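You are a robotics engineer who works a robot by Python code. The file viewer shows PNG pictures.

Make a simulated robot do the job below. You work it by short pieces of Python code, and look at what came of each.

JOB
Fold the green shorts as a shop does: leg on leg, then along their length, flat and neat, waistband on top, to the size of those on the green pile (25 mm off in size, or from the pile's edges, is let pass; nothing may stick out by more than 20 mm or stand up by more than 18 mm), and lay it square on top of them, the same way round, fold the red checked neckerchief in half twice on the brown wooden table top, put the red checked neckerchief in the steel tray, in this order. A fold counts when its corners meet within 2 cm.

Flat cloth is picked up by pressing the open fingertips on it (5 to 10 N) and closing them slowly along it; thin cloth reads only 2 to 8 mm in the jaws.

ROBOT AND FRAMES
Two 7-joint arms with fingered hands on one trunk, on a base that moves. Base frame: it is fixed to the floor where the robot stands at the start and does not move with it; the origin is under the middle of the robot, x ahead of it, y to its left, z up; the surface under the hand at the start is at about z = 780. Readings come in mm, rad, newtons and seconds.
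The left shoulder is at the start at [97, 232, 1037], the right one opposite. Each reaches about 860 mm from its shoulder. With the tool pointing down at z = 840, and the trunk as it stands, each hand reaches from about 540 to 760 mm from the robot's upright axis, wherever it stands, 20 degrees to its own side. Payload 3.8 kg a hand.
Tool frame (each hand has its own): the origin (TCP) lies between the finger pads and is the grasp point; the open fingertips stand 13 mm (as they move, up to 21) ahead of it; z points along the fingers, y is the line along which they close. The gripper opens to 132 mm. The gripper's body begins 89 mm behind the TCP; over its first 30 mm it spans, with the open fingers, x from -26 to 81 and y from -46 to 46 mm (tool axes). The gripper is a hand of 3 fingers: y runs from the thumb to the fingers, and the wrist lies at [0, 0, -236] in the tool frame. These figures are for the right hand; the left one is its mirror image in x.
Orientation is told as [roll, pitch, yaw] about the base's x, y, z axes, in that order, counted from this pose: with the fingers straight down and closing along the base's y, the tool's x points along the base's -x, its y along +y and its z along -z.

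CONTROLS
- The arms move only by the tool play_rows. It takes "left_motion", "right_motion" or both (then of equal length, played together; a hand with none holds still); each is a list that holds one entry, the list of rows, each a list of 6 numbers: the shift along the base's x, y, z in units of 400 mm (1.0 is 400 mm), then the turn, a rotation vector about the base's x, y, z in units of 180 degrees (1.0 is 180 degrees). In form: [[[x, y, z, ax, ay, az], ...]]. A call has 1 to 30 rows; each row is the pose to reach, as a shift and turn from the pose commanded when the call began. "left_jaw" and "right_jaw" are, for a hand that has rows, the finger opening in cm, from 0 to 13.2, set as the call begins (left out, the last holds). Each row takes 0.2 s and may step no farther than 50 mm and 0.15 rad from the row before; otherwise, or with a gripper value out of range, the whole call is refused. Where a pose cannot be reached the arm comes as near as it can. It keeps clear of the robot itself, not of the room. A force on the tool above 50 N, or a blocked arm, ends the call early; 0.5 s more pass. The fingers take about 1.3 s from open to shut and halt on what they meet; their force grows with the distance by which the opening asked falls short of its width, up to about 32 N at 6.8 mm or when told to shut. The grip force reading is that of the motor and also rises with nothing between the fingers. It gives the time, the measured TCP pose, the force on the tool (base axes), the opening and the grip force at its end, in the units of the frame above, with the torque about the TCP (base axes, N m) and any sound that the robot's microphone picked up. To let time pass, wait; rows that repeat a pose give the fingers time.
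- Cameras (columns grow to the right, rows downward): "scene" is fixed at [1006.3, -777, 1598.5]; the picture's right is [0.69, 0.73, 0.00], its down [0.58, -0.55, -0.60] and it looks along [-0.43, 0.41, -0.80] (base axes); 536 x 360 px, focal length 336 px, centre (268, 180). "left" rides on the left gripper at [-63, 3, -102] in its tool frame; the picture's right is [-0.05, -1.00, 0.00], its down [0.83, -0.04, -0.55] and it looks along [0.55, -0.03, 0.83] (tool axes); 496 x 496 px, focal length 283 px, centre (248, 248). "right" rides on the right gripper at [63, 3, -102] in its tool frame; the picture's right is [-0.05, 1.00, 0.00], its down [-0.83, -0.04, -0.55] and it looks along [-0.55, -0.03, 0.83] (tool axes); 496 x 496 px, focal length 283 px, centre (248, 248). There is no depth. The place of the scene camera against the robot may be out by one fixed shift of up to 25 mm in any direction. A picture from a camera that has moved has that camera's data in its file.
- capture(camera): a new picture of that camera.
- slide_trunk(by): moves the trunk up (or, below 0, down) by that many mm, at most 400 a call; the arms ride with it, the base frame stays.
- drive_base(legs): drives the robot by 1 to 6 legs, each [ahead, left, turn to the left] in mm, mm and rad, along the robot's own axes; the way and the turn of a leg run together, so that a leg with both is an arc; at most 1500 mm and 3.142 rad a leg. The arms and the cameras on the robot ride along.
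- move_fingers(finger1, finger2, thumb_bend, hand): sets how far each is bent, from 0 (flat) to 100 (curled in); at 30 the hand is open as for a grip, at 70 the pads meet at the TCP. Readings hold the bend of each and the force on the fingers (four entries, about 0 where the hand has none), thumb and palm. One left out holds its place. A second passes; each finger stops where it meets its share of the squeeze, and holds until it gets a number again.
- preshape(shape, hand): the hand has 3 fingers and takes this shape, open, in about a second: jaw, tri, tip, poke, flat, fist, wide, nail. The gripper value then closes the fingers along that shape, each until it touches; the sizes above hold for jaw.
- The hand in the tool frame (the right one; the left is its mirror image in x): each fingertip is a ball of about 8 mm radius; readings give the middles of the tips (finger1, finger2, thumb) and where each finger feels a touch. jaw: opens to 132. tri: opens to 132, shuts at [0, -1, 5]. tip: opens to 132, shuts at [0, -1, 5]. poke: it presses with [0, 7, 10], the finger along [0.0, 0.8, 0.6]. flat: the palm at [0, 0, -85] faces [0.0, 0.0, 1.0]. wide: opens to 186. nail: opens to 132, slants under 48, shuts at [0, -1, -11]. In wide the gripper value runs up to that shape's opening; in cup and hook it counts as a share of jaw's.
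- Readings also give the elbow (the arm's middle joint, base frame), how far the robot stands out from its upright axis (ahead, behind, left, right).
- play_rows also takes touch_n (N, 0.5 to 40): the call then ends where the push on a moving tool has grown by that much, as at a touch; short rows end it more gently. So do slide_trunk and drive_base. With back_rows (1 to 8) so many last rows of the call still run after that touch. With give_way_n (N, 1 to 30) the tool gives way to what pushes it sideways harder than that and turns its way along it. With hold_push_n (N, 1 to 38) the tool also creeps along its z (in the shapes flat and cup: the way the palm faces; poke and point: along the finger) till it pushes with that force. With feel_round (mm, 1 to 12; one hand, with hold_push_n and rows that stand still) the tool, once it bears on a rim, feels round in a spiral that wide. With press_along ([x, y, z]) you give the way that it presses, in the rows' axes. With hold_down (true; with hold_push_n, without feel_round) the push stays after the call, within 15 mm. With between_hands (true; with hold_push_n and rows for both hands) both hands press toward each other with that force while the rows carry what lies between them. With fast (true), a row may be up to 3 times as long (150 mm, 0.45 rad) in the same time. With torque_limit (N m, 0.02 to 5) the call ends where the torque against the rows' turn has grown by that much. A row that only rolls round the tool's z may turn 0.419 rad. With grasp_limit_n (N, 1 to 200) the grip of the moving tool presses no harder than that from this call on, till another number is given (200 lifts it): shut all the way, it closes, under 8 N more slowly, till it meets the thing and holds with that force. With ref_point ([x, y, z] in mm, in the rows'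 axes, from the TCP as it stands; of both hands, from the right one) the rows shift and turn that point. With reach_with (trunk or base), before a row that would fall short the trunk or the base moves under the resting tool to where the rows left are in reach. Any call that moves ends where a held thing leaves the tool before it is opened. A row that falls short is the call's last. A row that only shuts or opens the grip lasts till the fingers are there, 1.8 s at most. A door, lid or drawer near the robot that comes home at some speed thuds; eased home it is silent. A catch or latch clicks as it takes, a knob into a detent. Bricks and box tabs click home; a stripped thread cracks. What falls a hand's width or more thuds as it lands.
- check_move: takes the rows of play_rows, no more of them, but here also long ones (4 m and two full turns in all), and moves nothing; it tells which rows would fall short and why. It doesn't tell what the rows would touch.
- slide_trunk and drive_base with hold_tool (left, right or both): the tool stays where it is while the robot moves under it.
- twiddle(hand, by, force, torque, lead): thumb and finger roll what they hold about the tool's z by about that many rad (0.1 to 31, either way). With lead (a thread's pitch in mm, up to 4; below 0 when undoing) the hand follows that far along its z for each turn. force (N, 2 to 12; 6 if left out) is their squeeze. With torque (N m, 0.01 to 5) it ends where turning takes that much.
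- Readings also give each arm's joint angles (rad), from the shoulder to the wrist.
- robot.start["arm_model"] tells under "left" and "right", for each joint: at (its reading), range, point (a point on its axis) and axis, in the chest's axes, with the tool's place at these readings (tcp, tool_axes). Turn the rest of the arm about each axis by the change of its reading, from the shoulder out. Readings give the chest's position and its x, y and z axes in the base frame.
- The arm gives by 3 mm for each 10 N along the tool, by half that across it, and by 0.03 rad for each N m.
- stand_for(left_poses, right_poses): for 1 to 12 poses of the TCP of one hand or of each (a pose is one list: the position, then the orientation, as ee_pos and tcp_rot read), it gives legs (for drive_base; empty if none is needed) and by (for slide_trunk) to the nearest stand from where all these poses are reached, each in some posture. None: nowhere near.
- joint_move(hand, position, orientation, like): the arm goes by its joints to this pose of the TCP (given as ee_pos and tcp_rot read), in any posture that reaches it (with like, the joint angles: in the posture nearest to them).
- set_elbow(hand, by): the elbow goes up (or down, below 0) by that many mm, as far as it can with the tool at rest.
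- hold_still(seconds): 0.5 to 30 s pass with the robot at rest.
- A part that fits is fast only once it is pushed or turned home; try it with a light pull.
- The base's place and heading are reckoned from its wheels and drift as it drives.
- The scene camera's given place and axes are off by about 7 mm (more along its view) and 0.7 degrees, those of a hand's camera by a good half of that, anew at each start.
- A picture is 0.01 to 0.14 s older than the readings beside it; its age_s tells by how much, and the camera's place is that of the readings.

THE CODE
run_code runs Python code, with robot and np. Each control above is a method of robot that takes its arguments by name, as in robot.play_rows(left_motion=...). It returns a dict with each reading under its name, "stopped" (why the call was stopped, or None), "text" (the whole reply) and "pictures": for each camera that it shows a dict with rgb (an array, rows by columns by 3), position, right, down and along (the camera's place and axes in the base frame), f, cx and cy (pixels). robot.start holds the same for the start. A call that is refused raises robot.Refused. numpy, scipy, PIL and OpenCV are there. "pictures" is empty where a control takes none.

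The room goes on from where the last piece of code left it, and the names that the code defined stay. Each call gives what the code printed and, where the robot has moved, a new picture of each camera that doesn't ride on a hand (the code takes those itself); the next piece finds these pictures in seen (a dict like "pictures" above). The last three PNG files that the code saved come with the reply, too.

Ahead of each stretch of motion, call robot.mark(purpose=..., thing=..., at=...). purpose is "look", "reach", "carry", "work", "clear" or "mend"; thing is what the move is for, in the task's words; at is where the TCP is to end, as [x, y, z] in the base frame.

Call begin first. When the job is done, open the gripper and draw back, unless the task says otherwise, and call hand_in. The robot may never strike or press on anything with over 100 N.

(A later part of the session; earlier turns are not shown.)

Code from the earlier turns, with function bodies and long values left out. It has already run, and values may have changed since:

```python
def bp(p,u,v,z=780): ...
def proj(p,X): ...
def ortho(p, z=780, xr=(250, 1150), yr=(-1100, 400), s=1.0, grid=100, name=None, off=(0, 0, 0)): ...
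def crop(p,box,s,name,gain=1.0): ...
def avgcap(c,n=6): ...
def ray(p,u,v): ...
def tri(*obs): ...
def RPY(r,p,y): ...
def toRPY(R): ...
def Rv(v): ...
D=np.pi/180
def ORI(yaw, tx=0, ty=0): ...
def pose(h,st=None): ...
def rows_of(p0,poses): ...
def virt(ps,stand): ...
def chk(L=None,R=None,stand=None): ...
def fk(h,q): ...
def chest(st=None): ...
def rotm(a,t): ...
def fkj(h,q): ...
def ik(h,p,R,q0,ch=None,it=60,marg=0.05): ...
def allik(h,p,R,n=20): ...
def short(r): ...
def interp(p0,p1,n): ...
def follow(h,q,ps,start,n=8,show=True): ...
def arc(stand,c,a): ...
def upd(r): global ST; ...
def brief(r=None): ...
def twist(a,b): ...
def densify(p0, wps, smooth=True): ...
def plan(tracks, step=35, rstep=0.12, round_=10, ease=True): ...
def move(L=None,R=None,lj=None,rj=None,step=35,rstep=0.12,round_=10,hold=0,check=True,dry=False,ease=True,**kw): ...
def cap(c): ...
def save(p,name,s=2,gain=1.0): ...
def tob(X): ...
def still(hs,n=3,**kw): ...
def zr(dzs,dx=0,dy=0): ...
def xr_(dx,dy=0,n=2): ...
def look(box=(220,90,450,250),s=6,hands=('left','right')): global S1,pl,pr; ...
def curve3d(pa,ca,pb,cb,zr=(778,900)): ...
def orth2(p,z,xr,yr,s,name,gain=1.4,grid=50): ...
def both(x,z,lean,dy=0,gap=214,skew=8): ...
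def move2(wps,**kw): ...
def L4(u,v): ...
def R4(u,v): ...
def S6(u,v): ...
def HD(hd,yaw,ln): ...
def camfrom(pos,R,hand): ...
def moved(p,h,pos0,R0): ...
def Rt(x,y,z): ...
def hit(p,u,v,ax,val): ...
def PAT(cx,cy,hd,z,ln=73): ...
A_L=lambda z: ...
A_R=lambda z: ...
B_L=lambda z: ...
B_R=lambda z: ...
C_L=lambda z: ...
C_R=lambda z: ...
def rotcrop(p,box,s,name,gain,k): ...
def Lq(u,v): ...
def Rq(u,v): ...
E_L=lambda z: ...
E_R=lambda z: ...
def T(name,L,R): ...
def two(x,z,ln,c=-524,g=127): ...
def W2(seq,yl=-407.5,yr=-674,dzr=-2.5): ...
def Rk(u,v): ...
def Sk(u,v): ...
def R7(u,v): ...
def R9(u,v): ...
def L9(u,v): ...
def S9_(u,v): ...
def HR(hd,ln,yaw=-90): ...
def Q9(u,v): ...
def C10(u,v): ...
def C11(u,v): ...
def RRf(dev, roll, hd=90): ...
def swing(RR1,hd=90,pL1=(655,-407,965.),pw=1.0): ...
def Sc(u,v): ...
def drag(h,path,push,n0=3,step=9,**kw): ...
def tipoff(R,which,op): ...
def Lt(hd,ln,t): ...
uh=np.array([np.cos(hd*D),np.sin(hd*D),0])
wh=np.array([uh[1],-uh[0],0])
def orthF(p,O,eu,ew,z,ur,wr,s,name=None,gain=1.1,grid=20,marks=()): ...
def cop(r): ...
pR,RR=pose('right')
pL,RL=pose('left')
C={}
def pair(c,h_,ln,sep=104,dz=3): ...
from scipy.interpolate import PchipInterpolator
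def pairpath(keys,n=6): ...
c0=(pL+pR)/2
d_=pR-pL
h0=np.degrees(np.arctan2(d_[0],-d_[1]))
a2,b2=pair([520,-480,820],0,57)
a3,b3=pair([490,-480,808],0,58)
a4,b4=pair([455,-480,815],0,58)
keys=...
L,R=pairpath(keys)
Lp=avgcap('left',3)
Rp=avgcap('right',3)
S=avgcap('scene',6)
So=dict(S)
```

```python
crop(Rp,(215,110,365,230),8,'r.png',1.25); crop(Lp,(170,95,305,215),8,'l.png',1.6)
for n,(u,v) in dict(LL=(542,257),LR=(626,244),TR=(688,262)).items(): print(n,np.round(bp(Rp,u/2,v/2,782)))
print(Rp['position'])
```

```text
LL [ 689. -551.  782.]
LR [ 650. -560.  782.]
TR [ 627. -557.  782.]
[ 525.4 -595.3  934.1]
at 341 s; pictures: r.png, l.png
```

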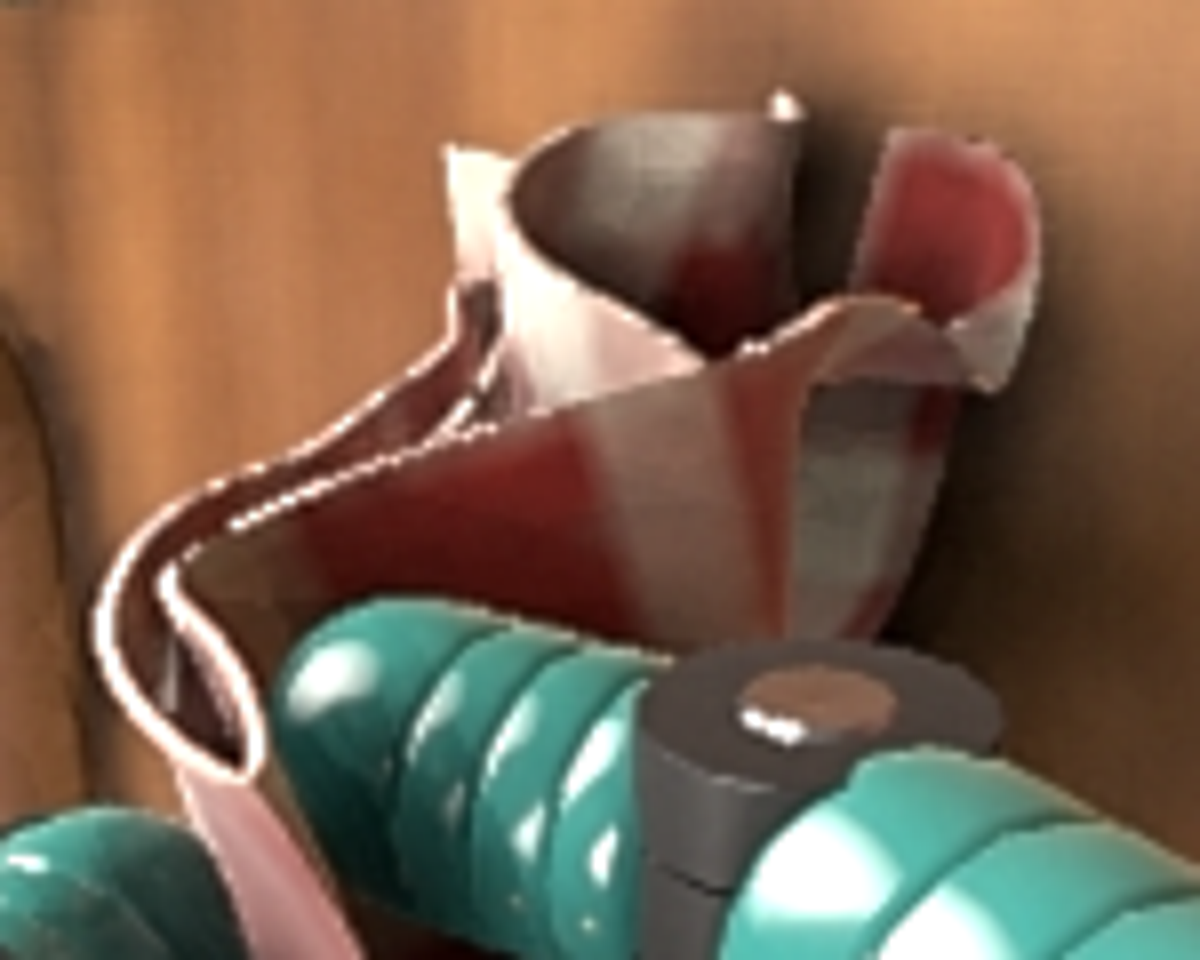

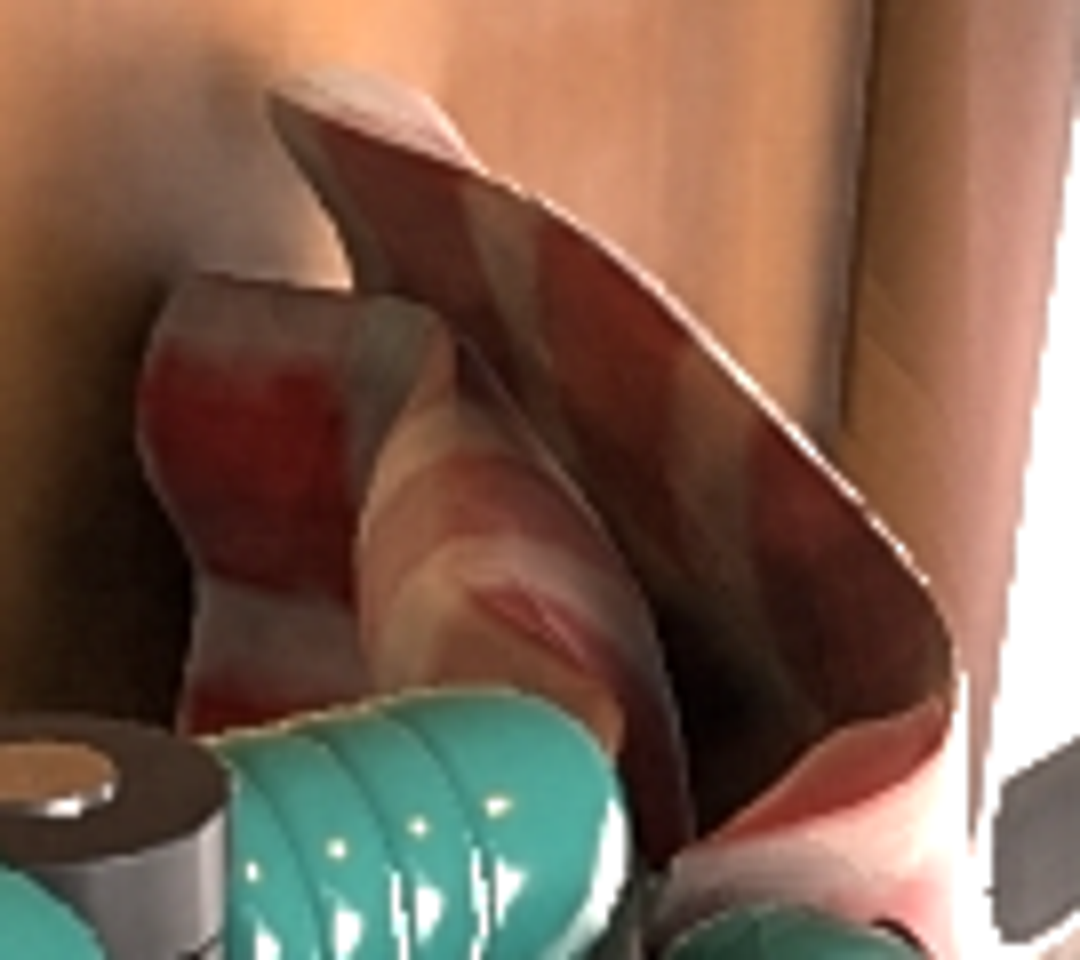

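```python
keys=[[606,-480,874,0,51,104,3],[596,-480,890,1,53,104,3],[580,-480,903,2,56,104,3]]
L,R=pairpath(keys,4)
robot.mark(purpose='mend',thing='red checked neckerchief',at=[582,-532,902])
r=move(L=L,R=R,round_=0,step=12,rstep=0.075)
Lp=avgcap('left',3); Rp=avgcap('right',3);S=avgcap('scene',6);So=dict(S); So['position']=np.array(S['position'])+[18,14,0]
crop(Rp,(215,100,385,250),7,'r.png',1.25); crop(Lp,(140,85,305,235),7,'l.png',1.6); crop(S,(170,130,310,260),7,'c.png',1.1)
```

```text
stopped: None | t 342.2 []
left [577.2, -428.0, 904.7] [-55.9   0.1  92. ] F [1.5, 1.2, 2.7] open 0.0 gf 15.3 ff [0.0, 0.0, 0.0, 0.0, 0.1, 0.0] q [ 2.16  1.13 -1.54  2.17 -2.46  1.4   1.73]
right [582.0, -532.7, 902.1] [-56.1   0.3  91.8] F [2.4, 0.7, 0.9] open 0.0 gf 14.7 ff [0.0, 0.1, 0.0, 0.0, 0.1, 0.0] q [ 2.15  0.73 -1.44  1.92 -2.47  1.55  1.72]
base [-31.0, -559.6, 0.019] chest [16.7, -554.3, 1028.2]
at 343 s; pictures: scene, r.png, l.png, c.png
```

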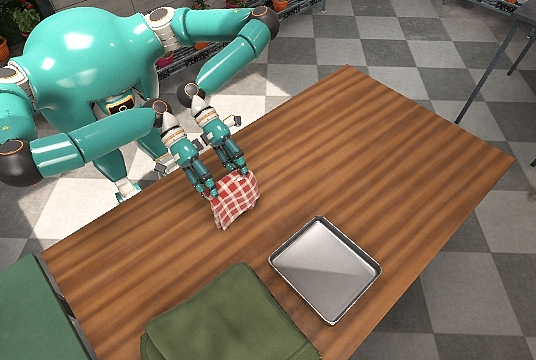

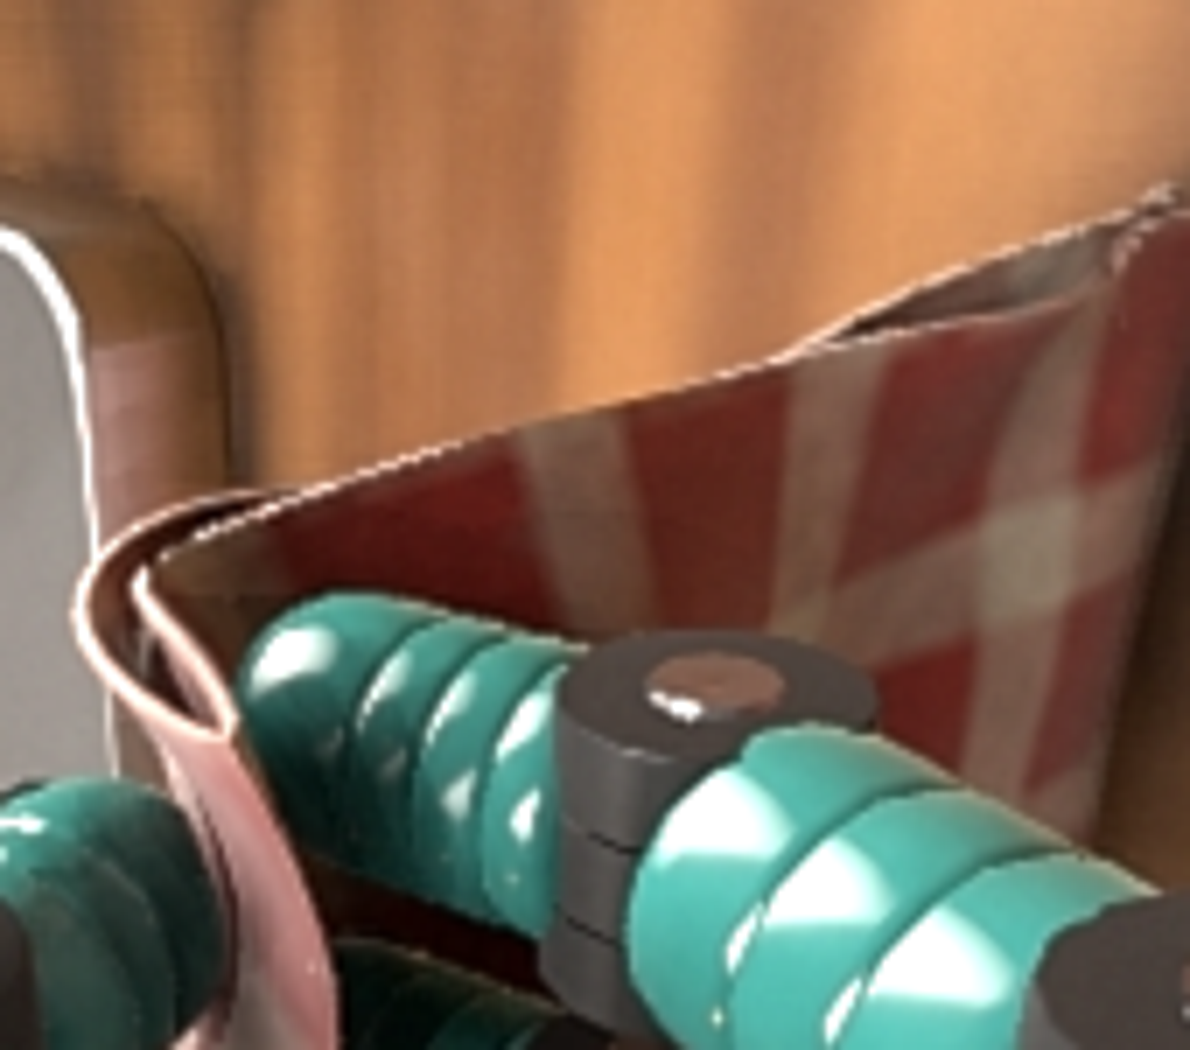

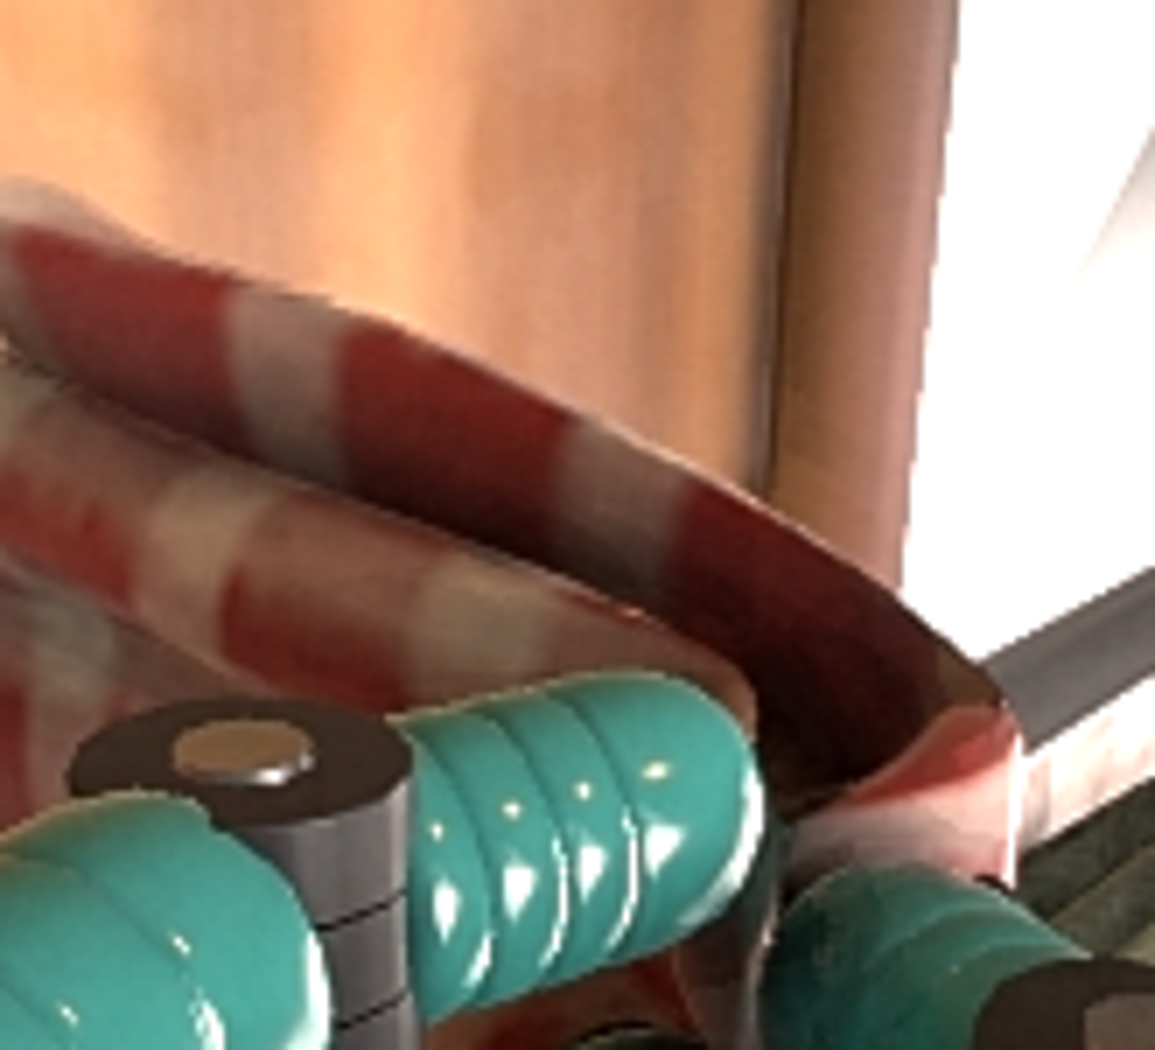

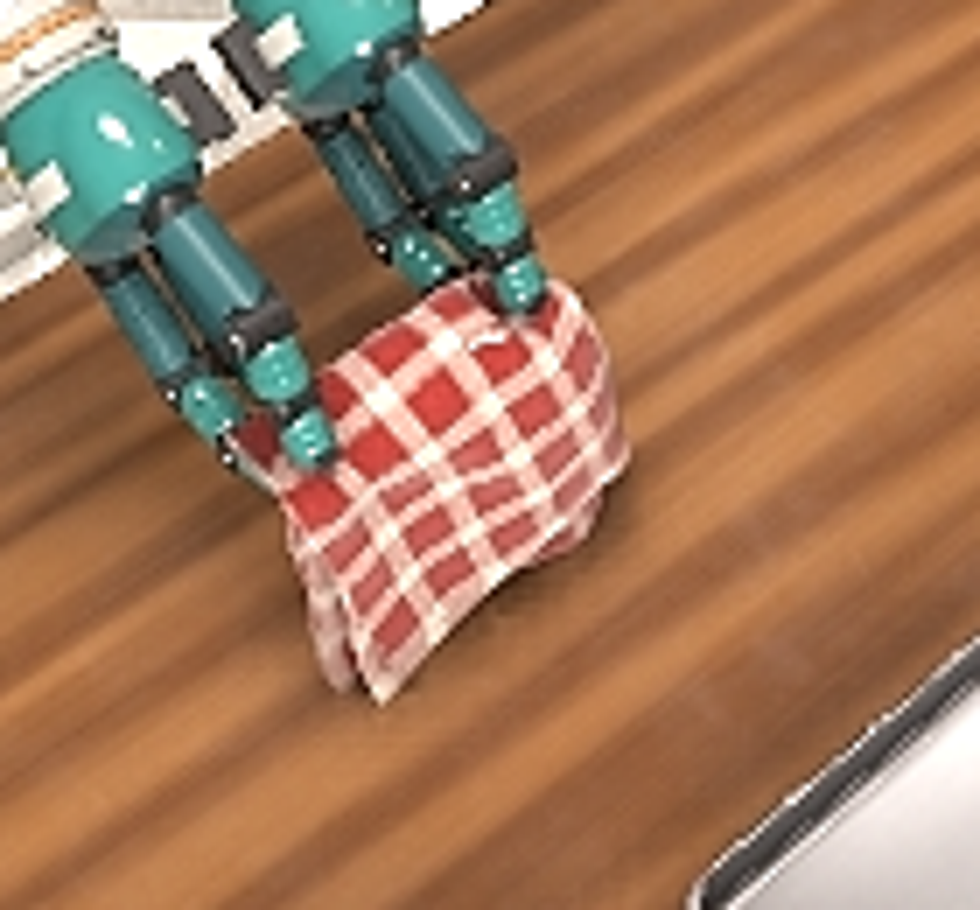

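```python
crop(Rp,(280,90,450,330),5,'r.png',1.4); crop(Lp,(60,80,260,330),5,'l.png',1.7)
print(tri((Rp,215+1170/7,100+188/7),(So,170+381/7,130+706/7)))
```

```text
(array([ 618.1, -549.4,  767.2]), [2.7, 2.7])
at 343 s; pictures: r.png, l.png
```

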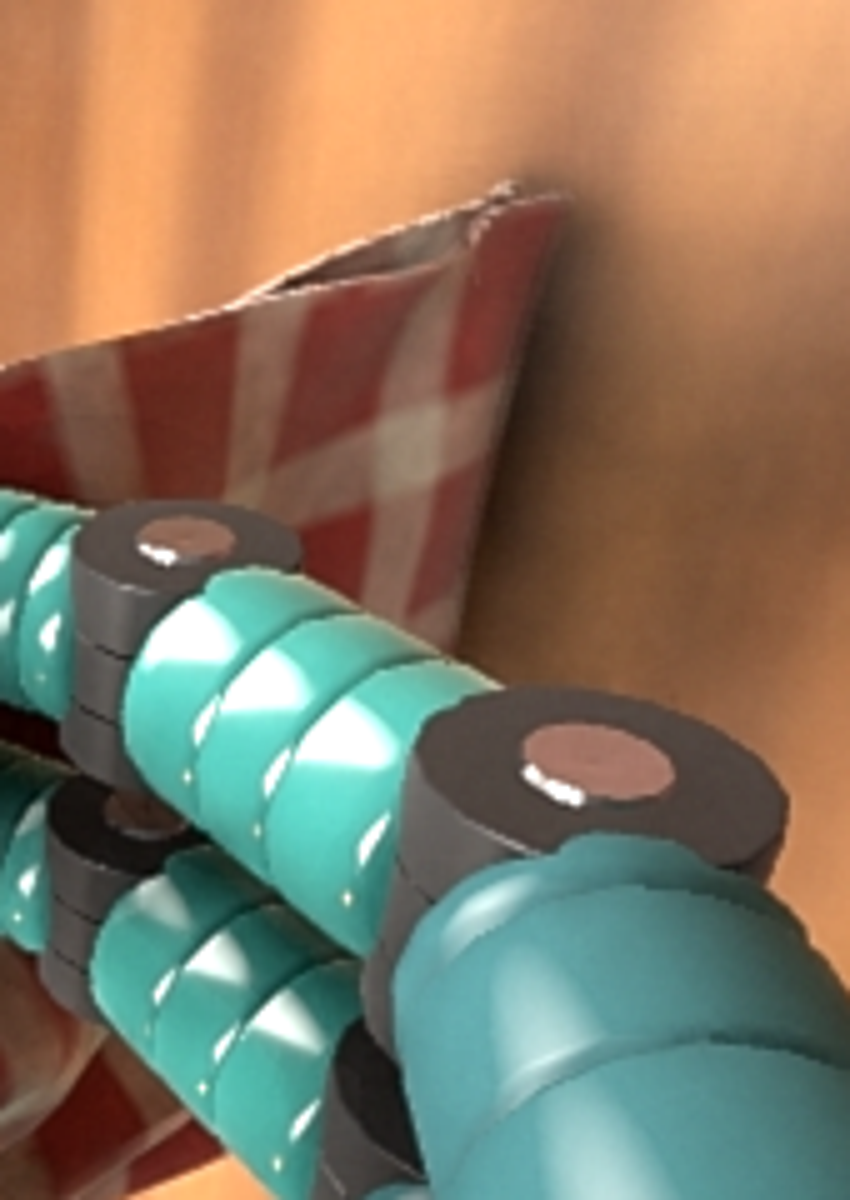

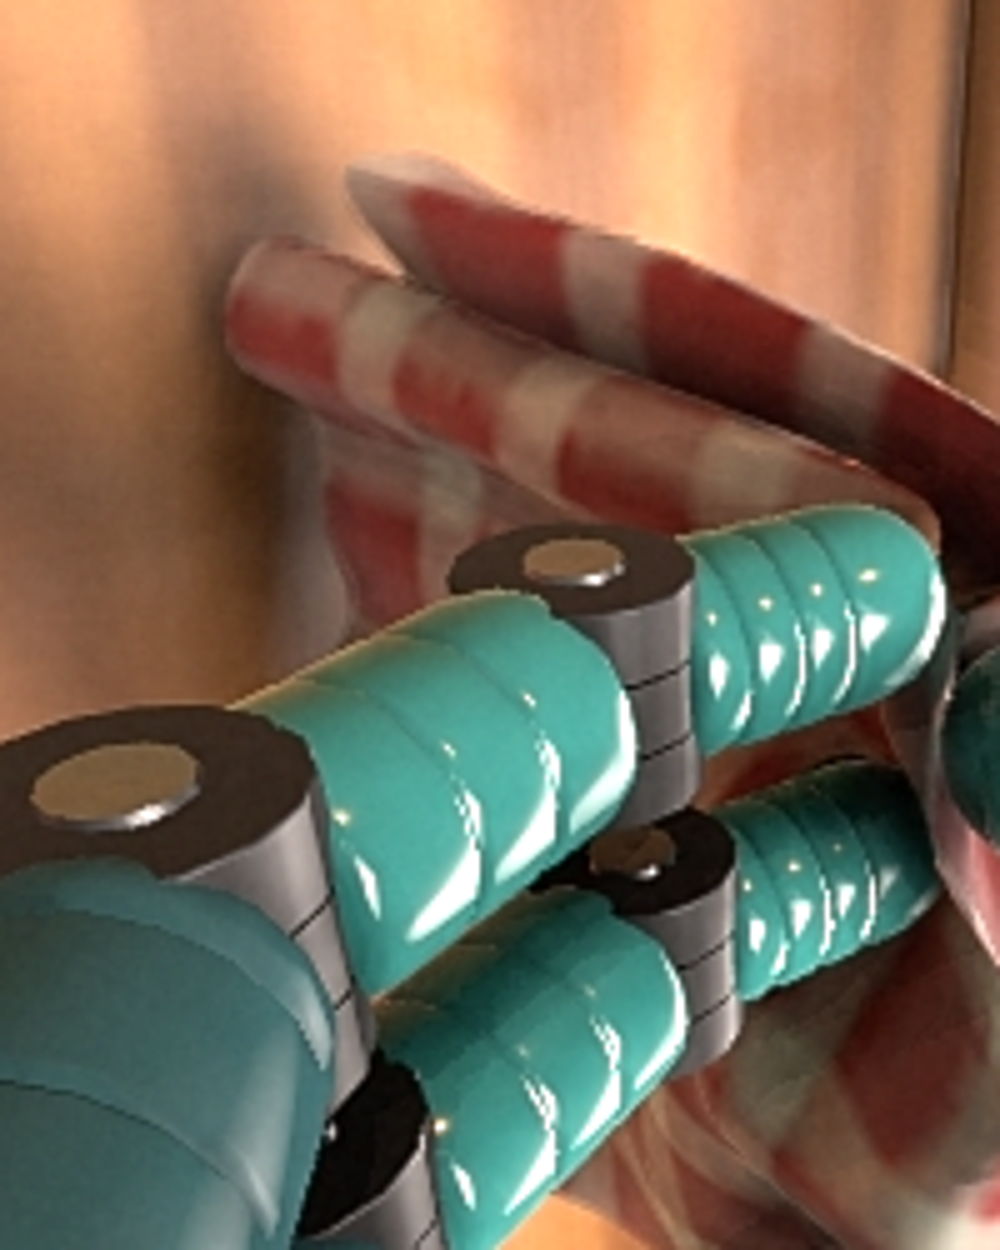

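```python
for z in (781,786,792):
    print(z,'TR',np.round(bp(Rp,394,129.4,z)),'LR',np.round(bp(Rp,383.5,127,z)),'edge mid',np.round(bp(Rp,372,218,z)),'| tube end',np.round(bp(Lp,107,137,z+3)),'upper D',np.round(bp(Lp,130,115,z+3)),'lower edge',np.round(bp(Lp,128,185,z+3)))
print(Rp['position'],Lp['position'])
```

```text
781 TR [ 601. -555.  781.] LR [ 608. -556.  781.] edge mid [ 600. -494.  781.] | tube end [ 595. -410.  784.] upper D [ 614. -398.  784.] lower edge [ 604. -443.  784.]
786 TR [ 598. -557.  786.] LR [ 605. -557.  786.] edge mid [ 598. -497.  786.] | tube end [ 592. -409.  789.] upper D [ 610. -397.  789.] lower edge [ 601. -441.  789.]
792 TR [ 594. -558.  792.] LR [ 601. -558.  792.] edge mid [ 594. -501.  792.] | tube end [ 588. -407.  795.] upper D [ 606. -396.  795.] lower edge [ 597. -438.  795.]
[ 498.3 -597.9  955.8] [ 488.6 -368.3  958.6]
at 343 s; pictures: none, as the robot has not moved
```

```python
keys=[[579.6,-480.3,903.4,2,56,104.6,2.6],[625,-476,915,1,56,104,3],[664,-474,913,0,56,104,3],[648,-474,902,0,56,104,3],[624,-474,897.5,0,56,104,3],[596,-474,890,0,56,104,3]]
L,R=pairpath(keys,5)
robot.mark(purpose='work',thing='red checked neckerchief',at=[596,-526,888])
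r=move(L=L,R=R,round_=0,step=12,rstep=0.075)
Lp=avgcap('left',3); Rp=avgcap('right',3);S=avgcap('scene',6);So=dict(S); So['position']=np.array(S['position'])+[18,14,0]
crop(Rp,(215,90,425,290),5,'r.png',1.3); crop(Lp,(90,80,305,280),5,'l.png',1.6); crop(S,(170,130,310,260),7,'c.png',1.1)
```

```text
stopped: None | t 346.7 []
left [596.6, -422.4, 891.1] [-56.1  -0.2  90.2] F [1.5, 1.5, 2.8] open 0.0 gf 15.1 ff [0.0, 0.0, 0.0, 0.1, 0.1, 0.0] q [ 2.13  1.14 -1.55  2.12 -2.5   1.32  1.68]
right [596.1, -525.2, 887.9] [-56.4  -0.2  90.2] F [2.5, 0.5, 0.7] open 0.0 gf 15.3 ff [0.0, 0.0, 0.1, 0.0, 0.1, 0.0] q [ 2.13  0.68 -1.45  1.84 -2.49  1.54  1.73]
base [-31.0, -559.6, 0.019] chest [17.2, -554.4, 1025.6]
at 347 s; pictures: scene, r.png, l.png, c.png
```

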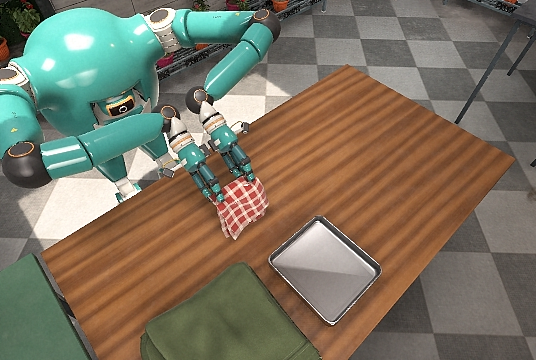

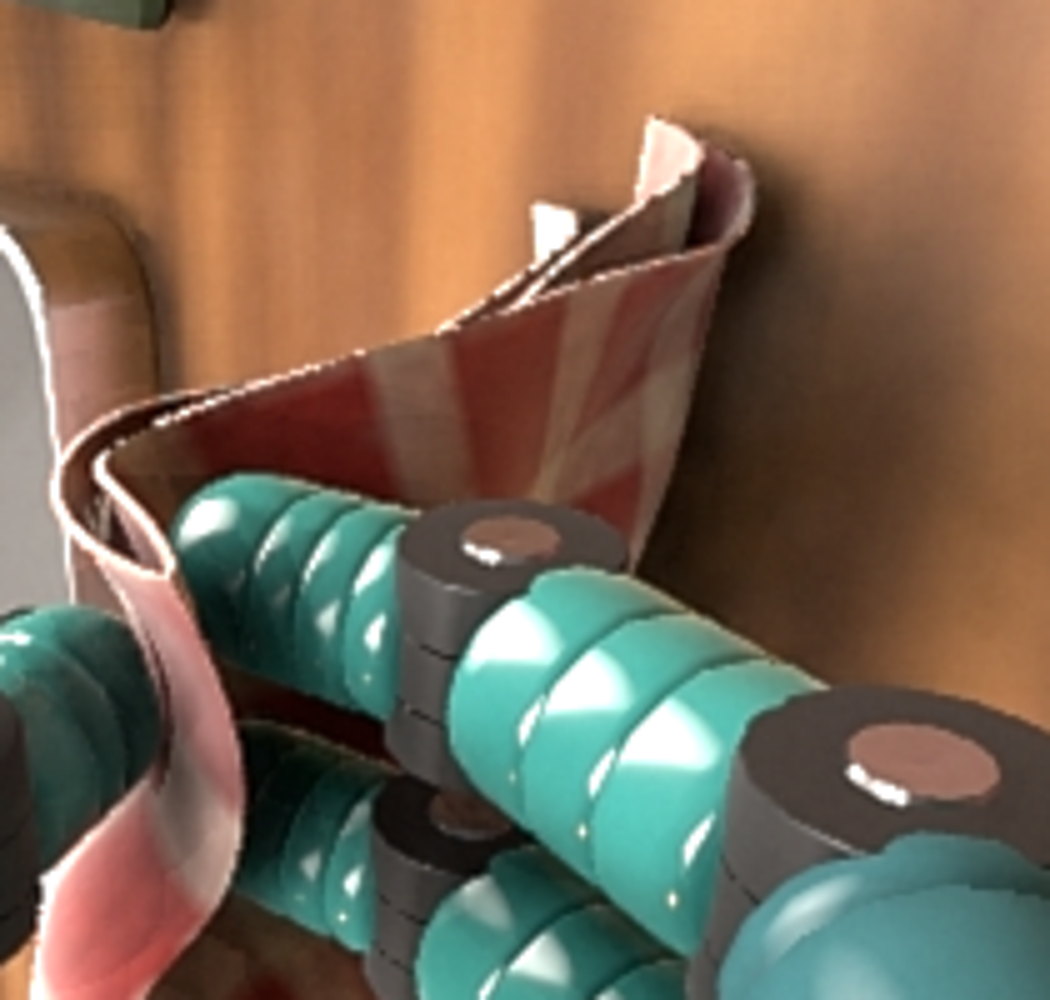

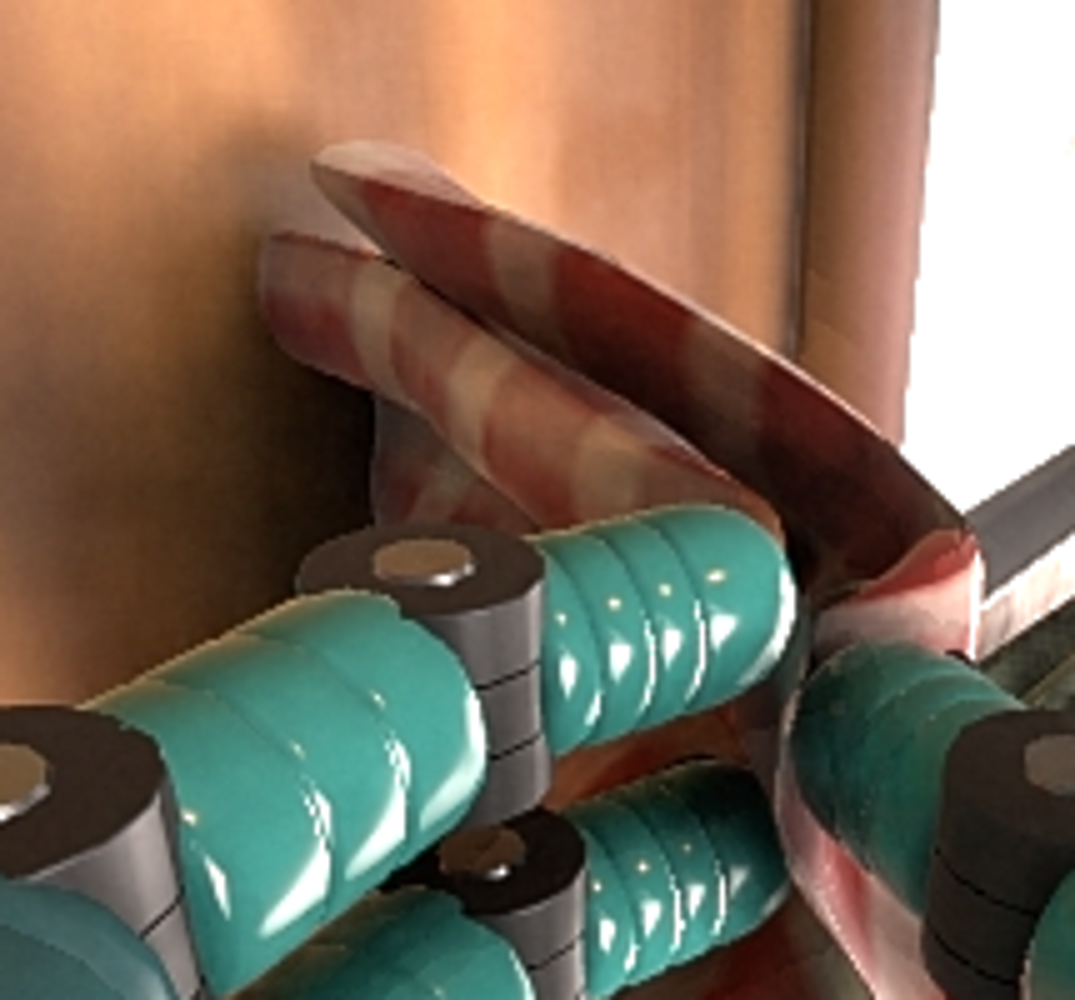

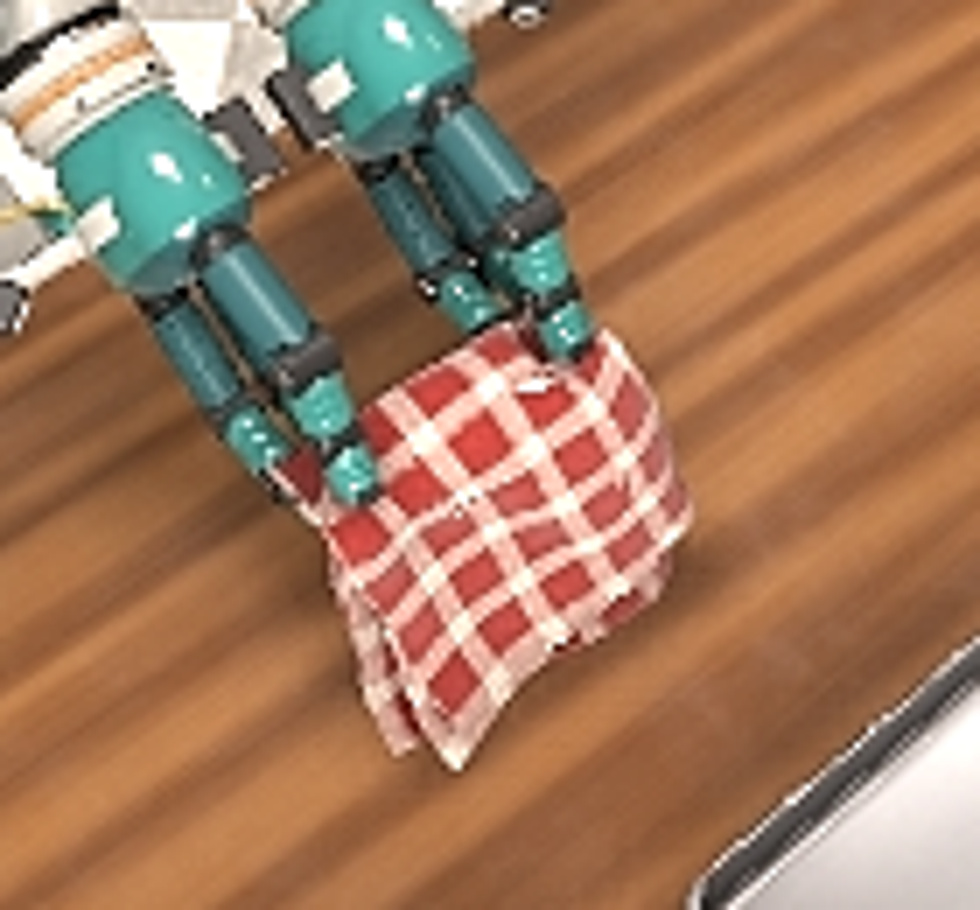

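```python
keys=[[596,-474,890,0,56,104,3],[572,-475,878,0,56,104,3],[546,-476,856,0,56,104,3],[520,-477,829,0,56,104,3],[496,-478,812,0,56,104,3]]
L,R=pairpath(keys,5)
robot.mark(purpose='work',thing='red checked neckerchief',at=[496,-530,810])
r=move(L=L,R=R,round_=0,step=13,rstep=0.075)
Lp=avgcap('left',3); Rp=avgcap('right',3);S=avgcap('scene',6);So=dict(S); So['position']=np.array(S['position'])+[18,14,0]
save(Rp,'r.png',2,1.2); save(Lp,'l.png',2,1.3); crop(S,(160,130,300,260),7,'c.png',1.1)
```

```text
stopped: None | t 349.7 []
left [496.1, -425.4, 814.0] [-55.8   0.1  89.7] F [1.7, 1.3, 3.2] open 0.0 gf 14.2 ff [0.1, 0.0, 0.1, 0.1, 0.1, 0.1] q [ 1.97  1.1  -1.65  2.43 -2.75  1.57  1.93]
right [496.3, -529.7, 810.9] [-55.9  -0.1  90. ] F [2.3, 0.5, 0.7] open 0.0 gf 14.4 ff [0.0, 0.0, 0.0, 0.1, 0.0, 0.0] q [ 2.13  0.6  -1.67  2.11 -2.55  1.71  2.1 ]
base [-31.0, -559.6, 0.019] chest [17.5, -554.3, 1024.4]
at 350 s; pictures: scene, r.png, l.png, c.png
```

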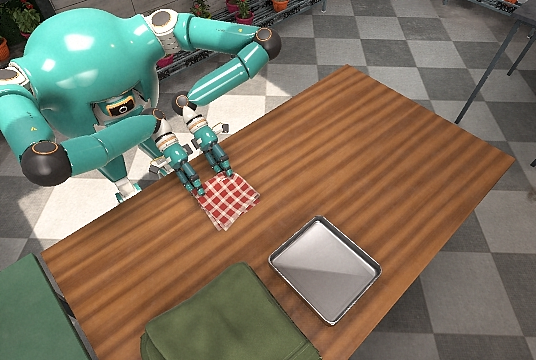

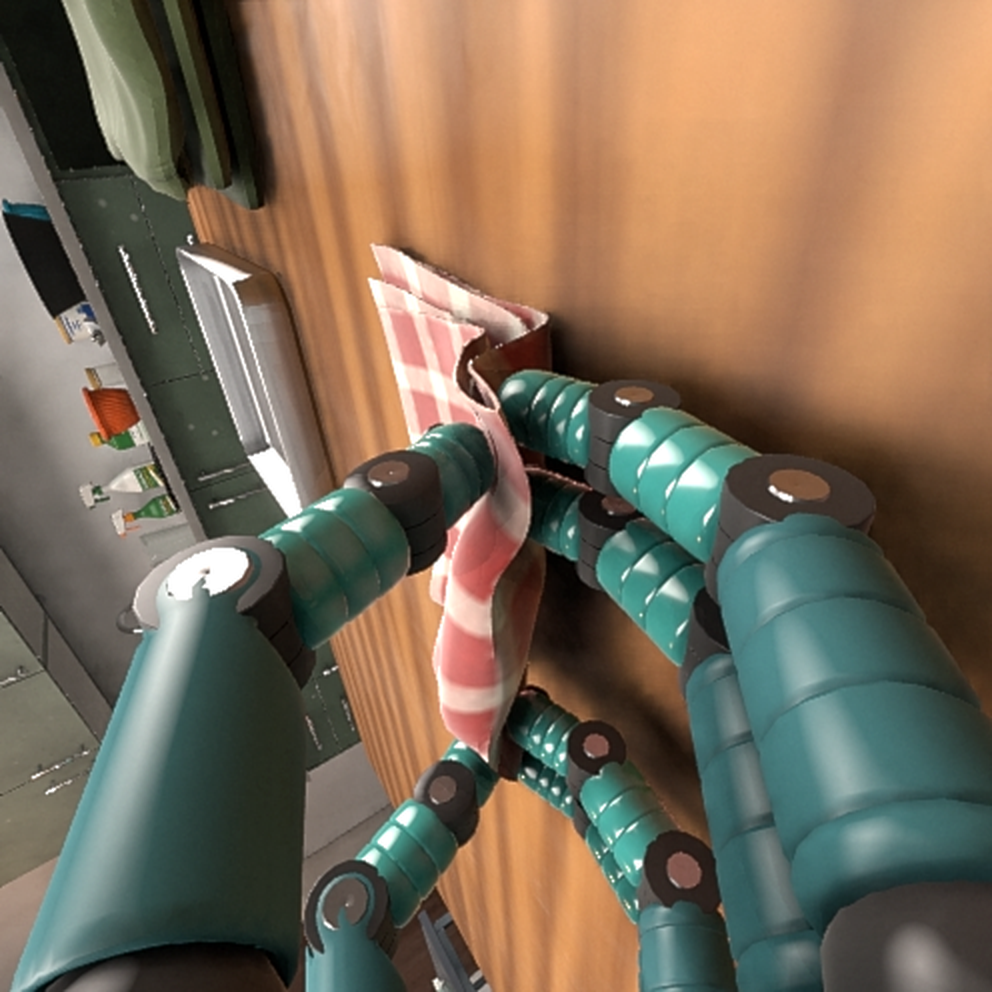

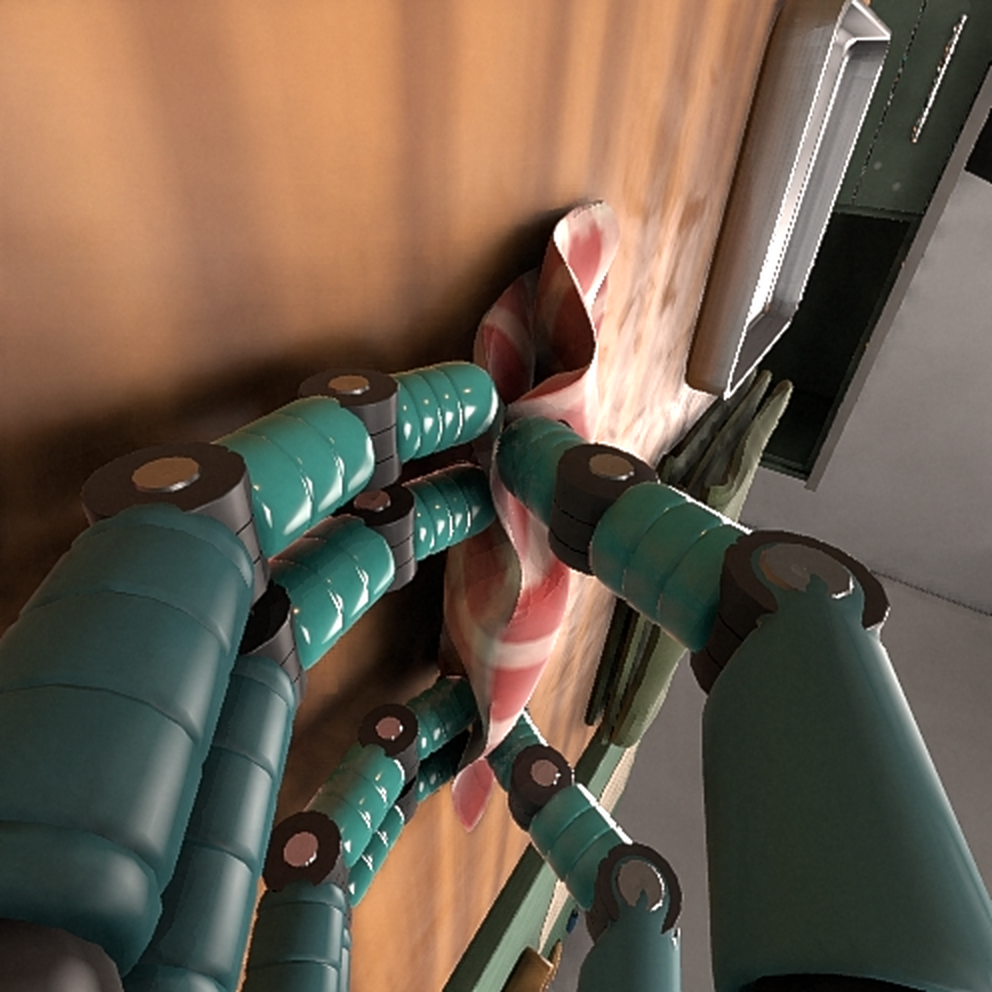

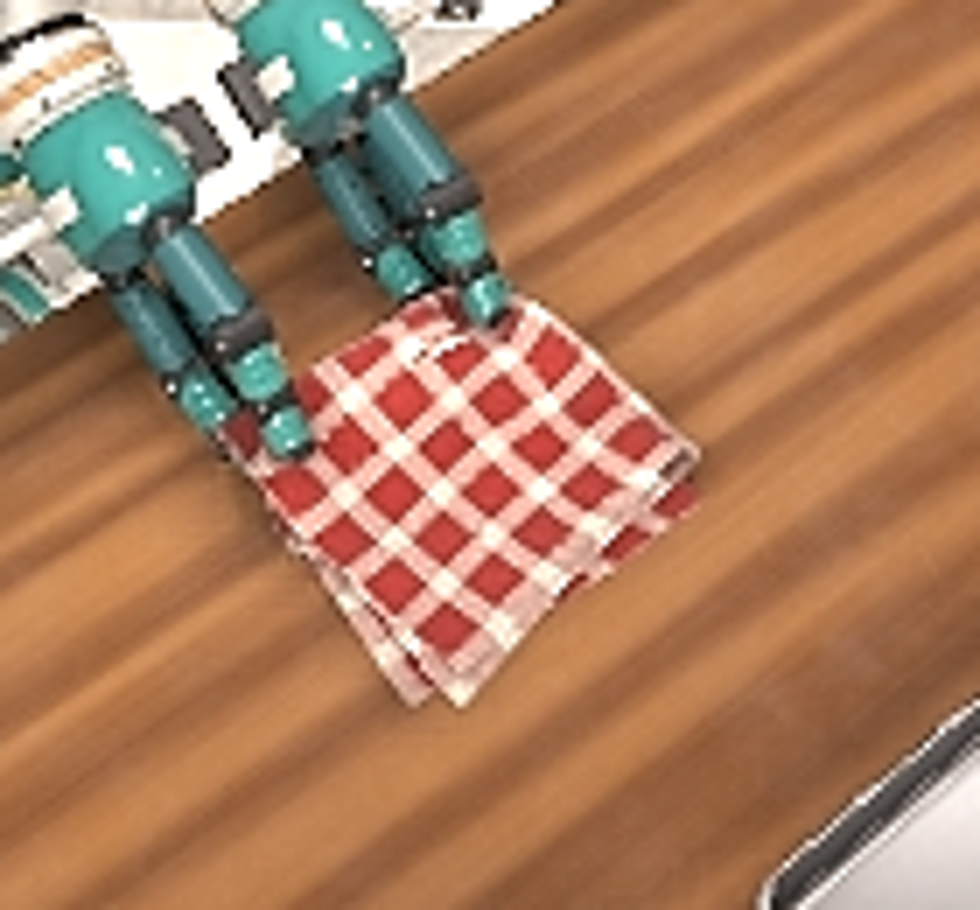

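```python
S=avgcap('scene',16);So=dict(S); So['position']=np.array(S['position'])+[18,14,0]; Rp=avgcap('right',8); Lp=avgcap('left',8)
orth2(So,784,(450,660),(-590,-370),5,'s.png',1.1,20)
crop(Rp,(175,110,290,215),9,'r.png',1.1); crop(Lp,(225,90,325,225),8,'l.png',1.3)
```

```text
at 350 s; pictures: s.png, r.png, l.png
```

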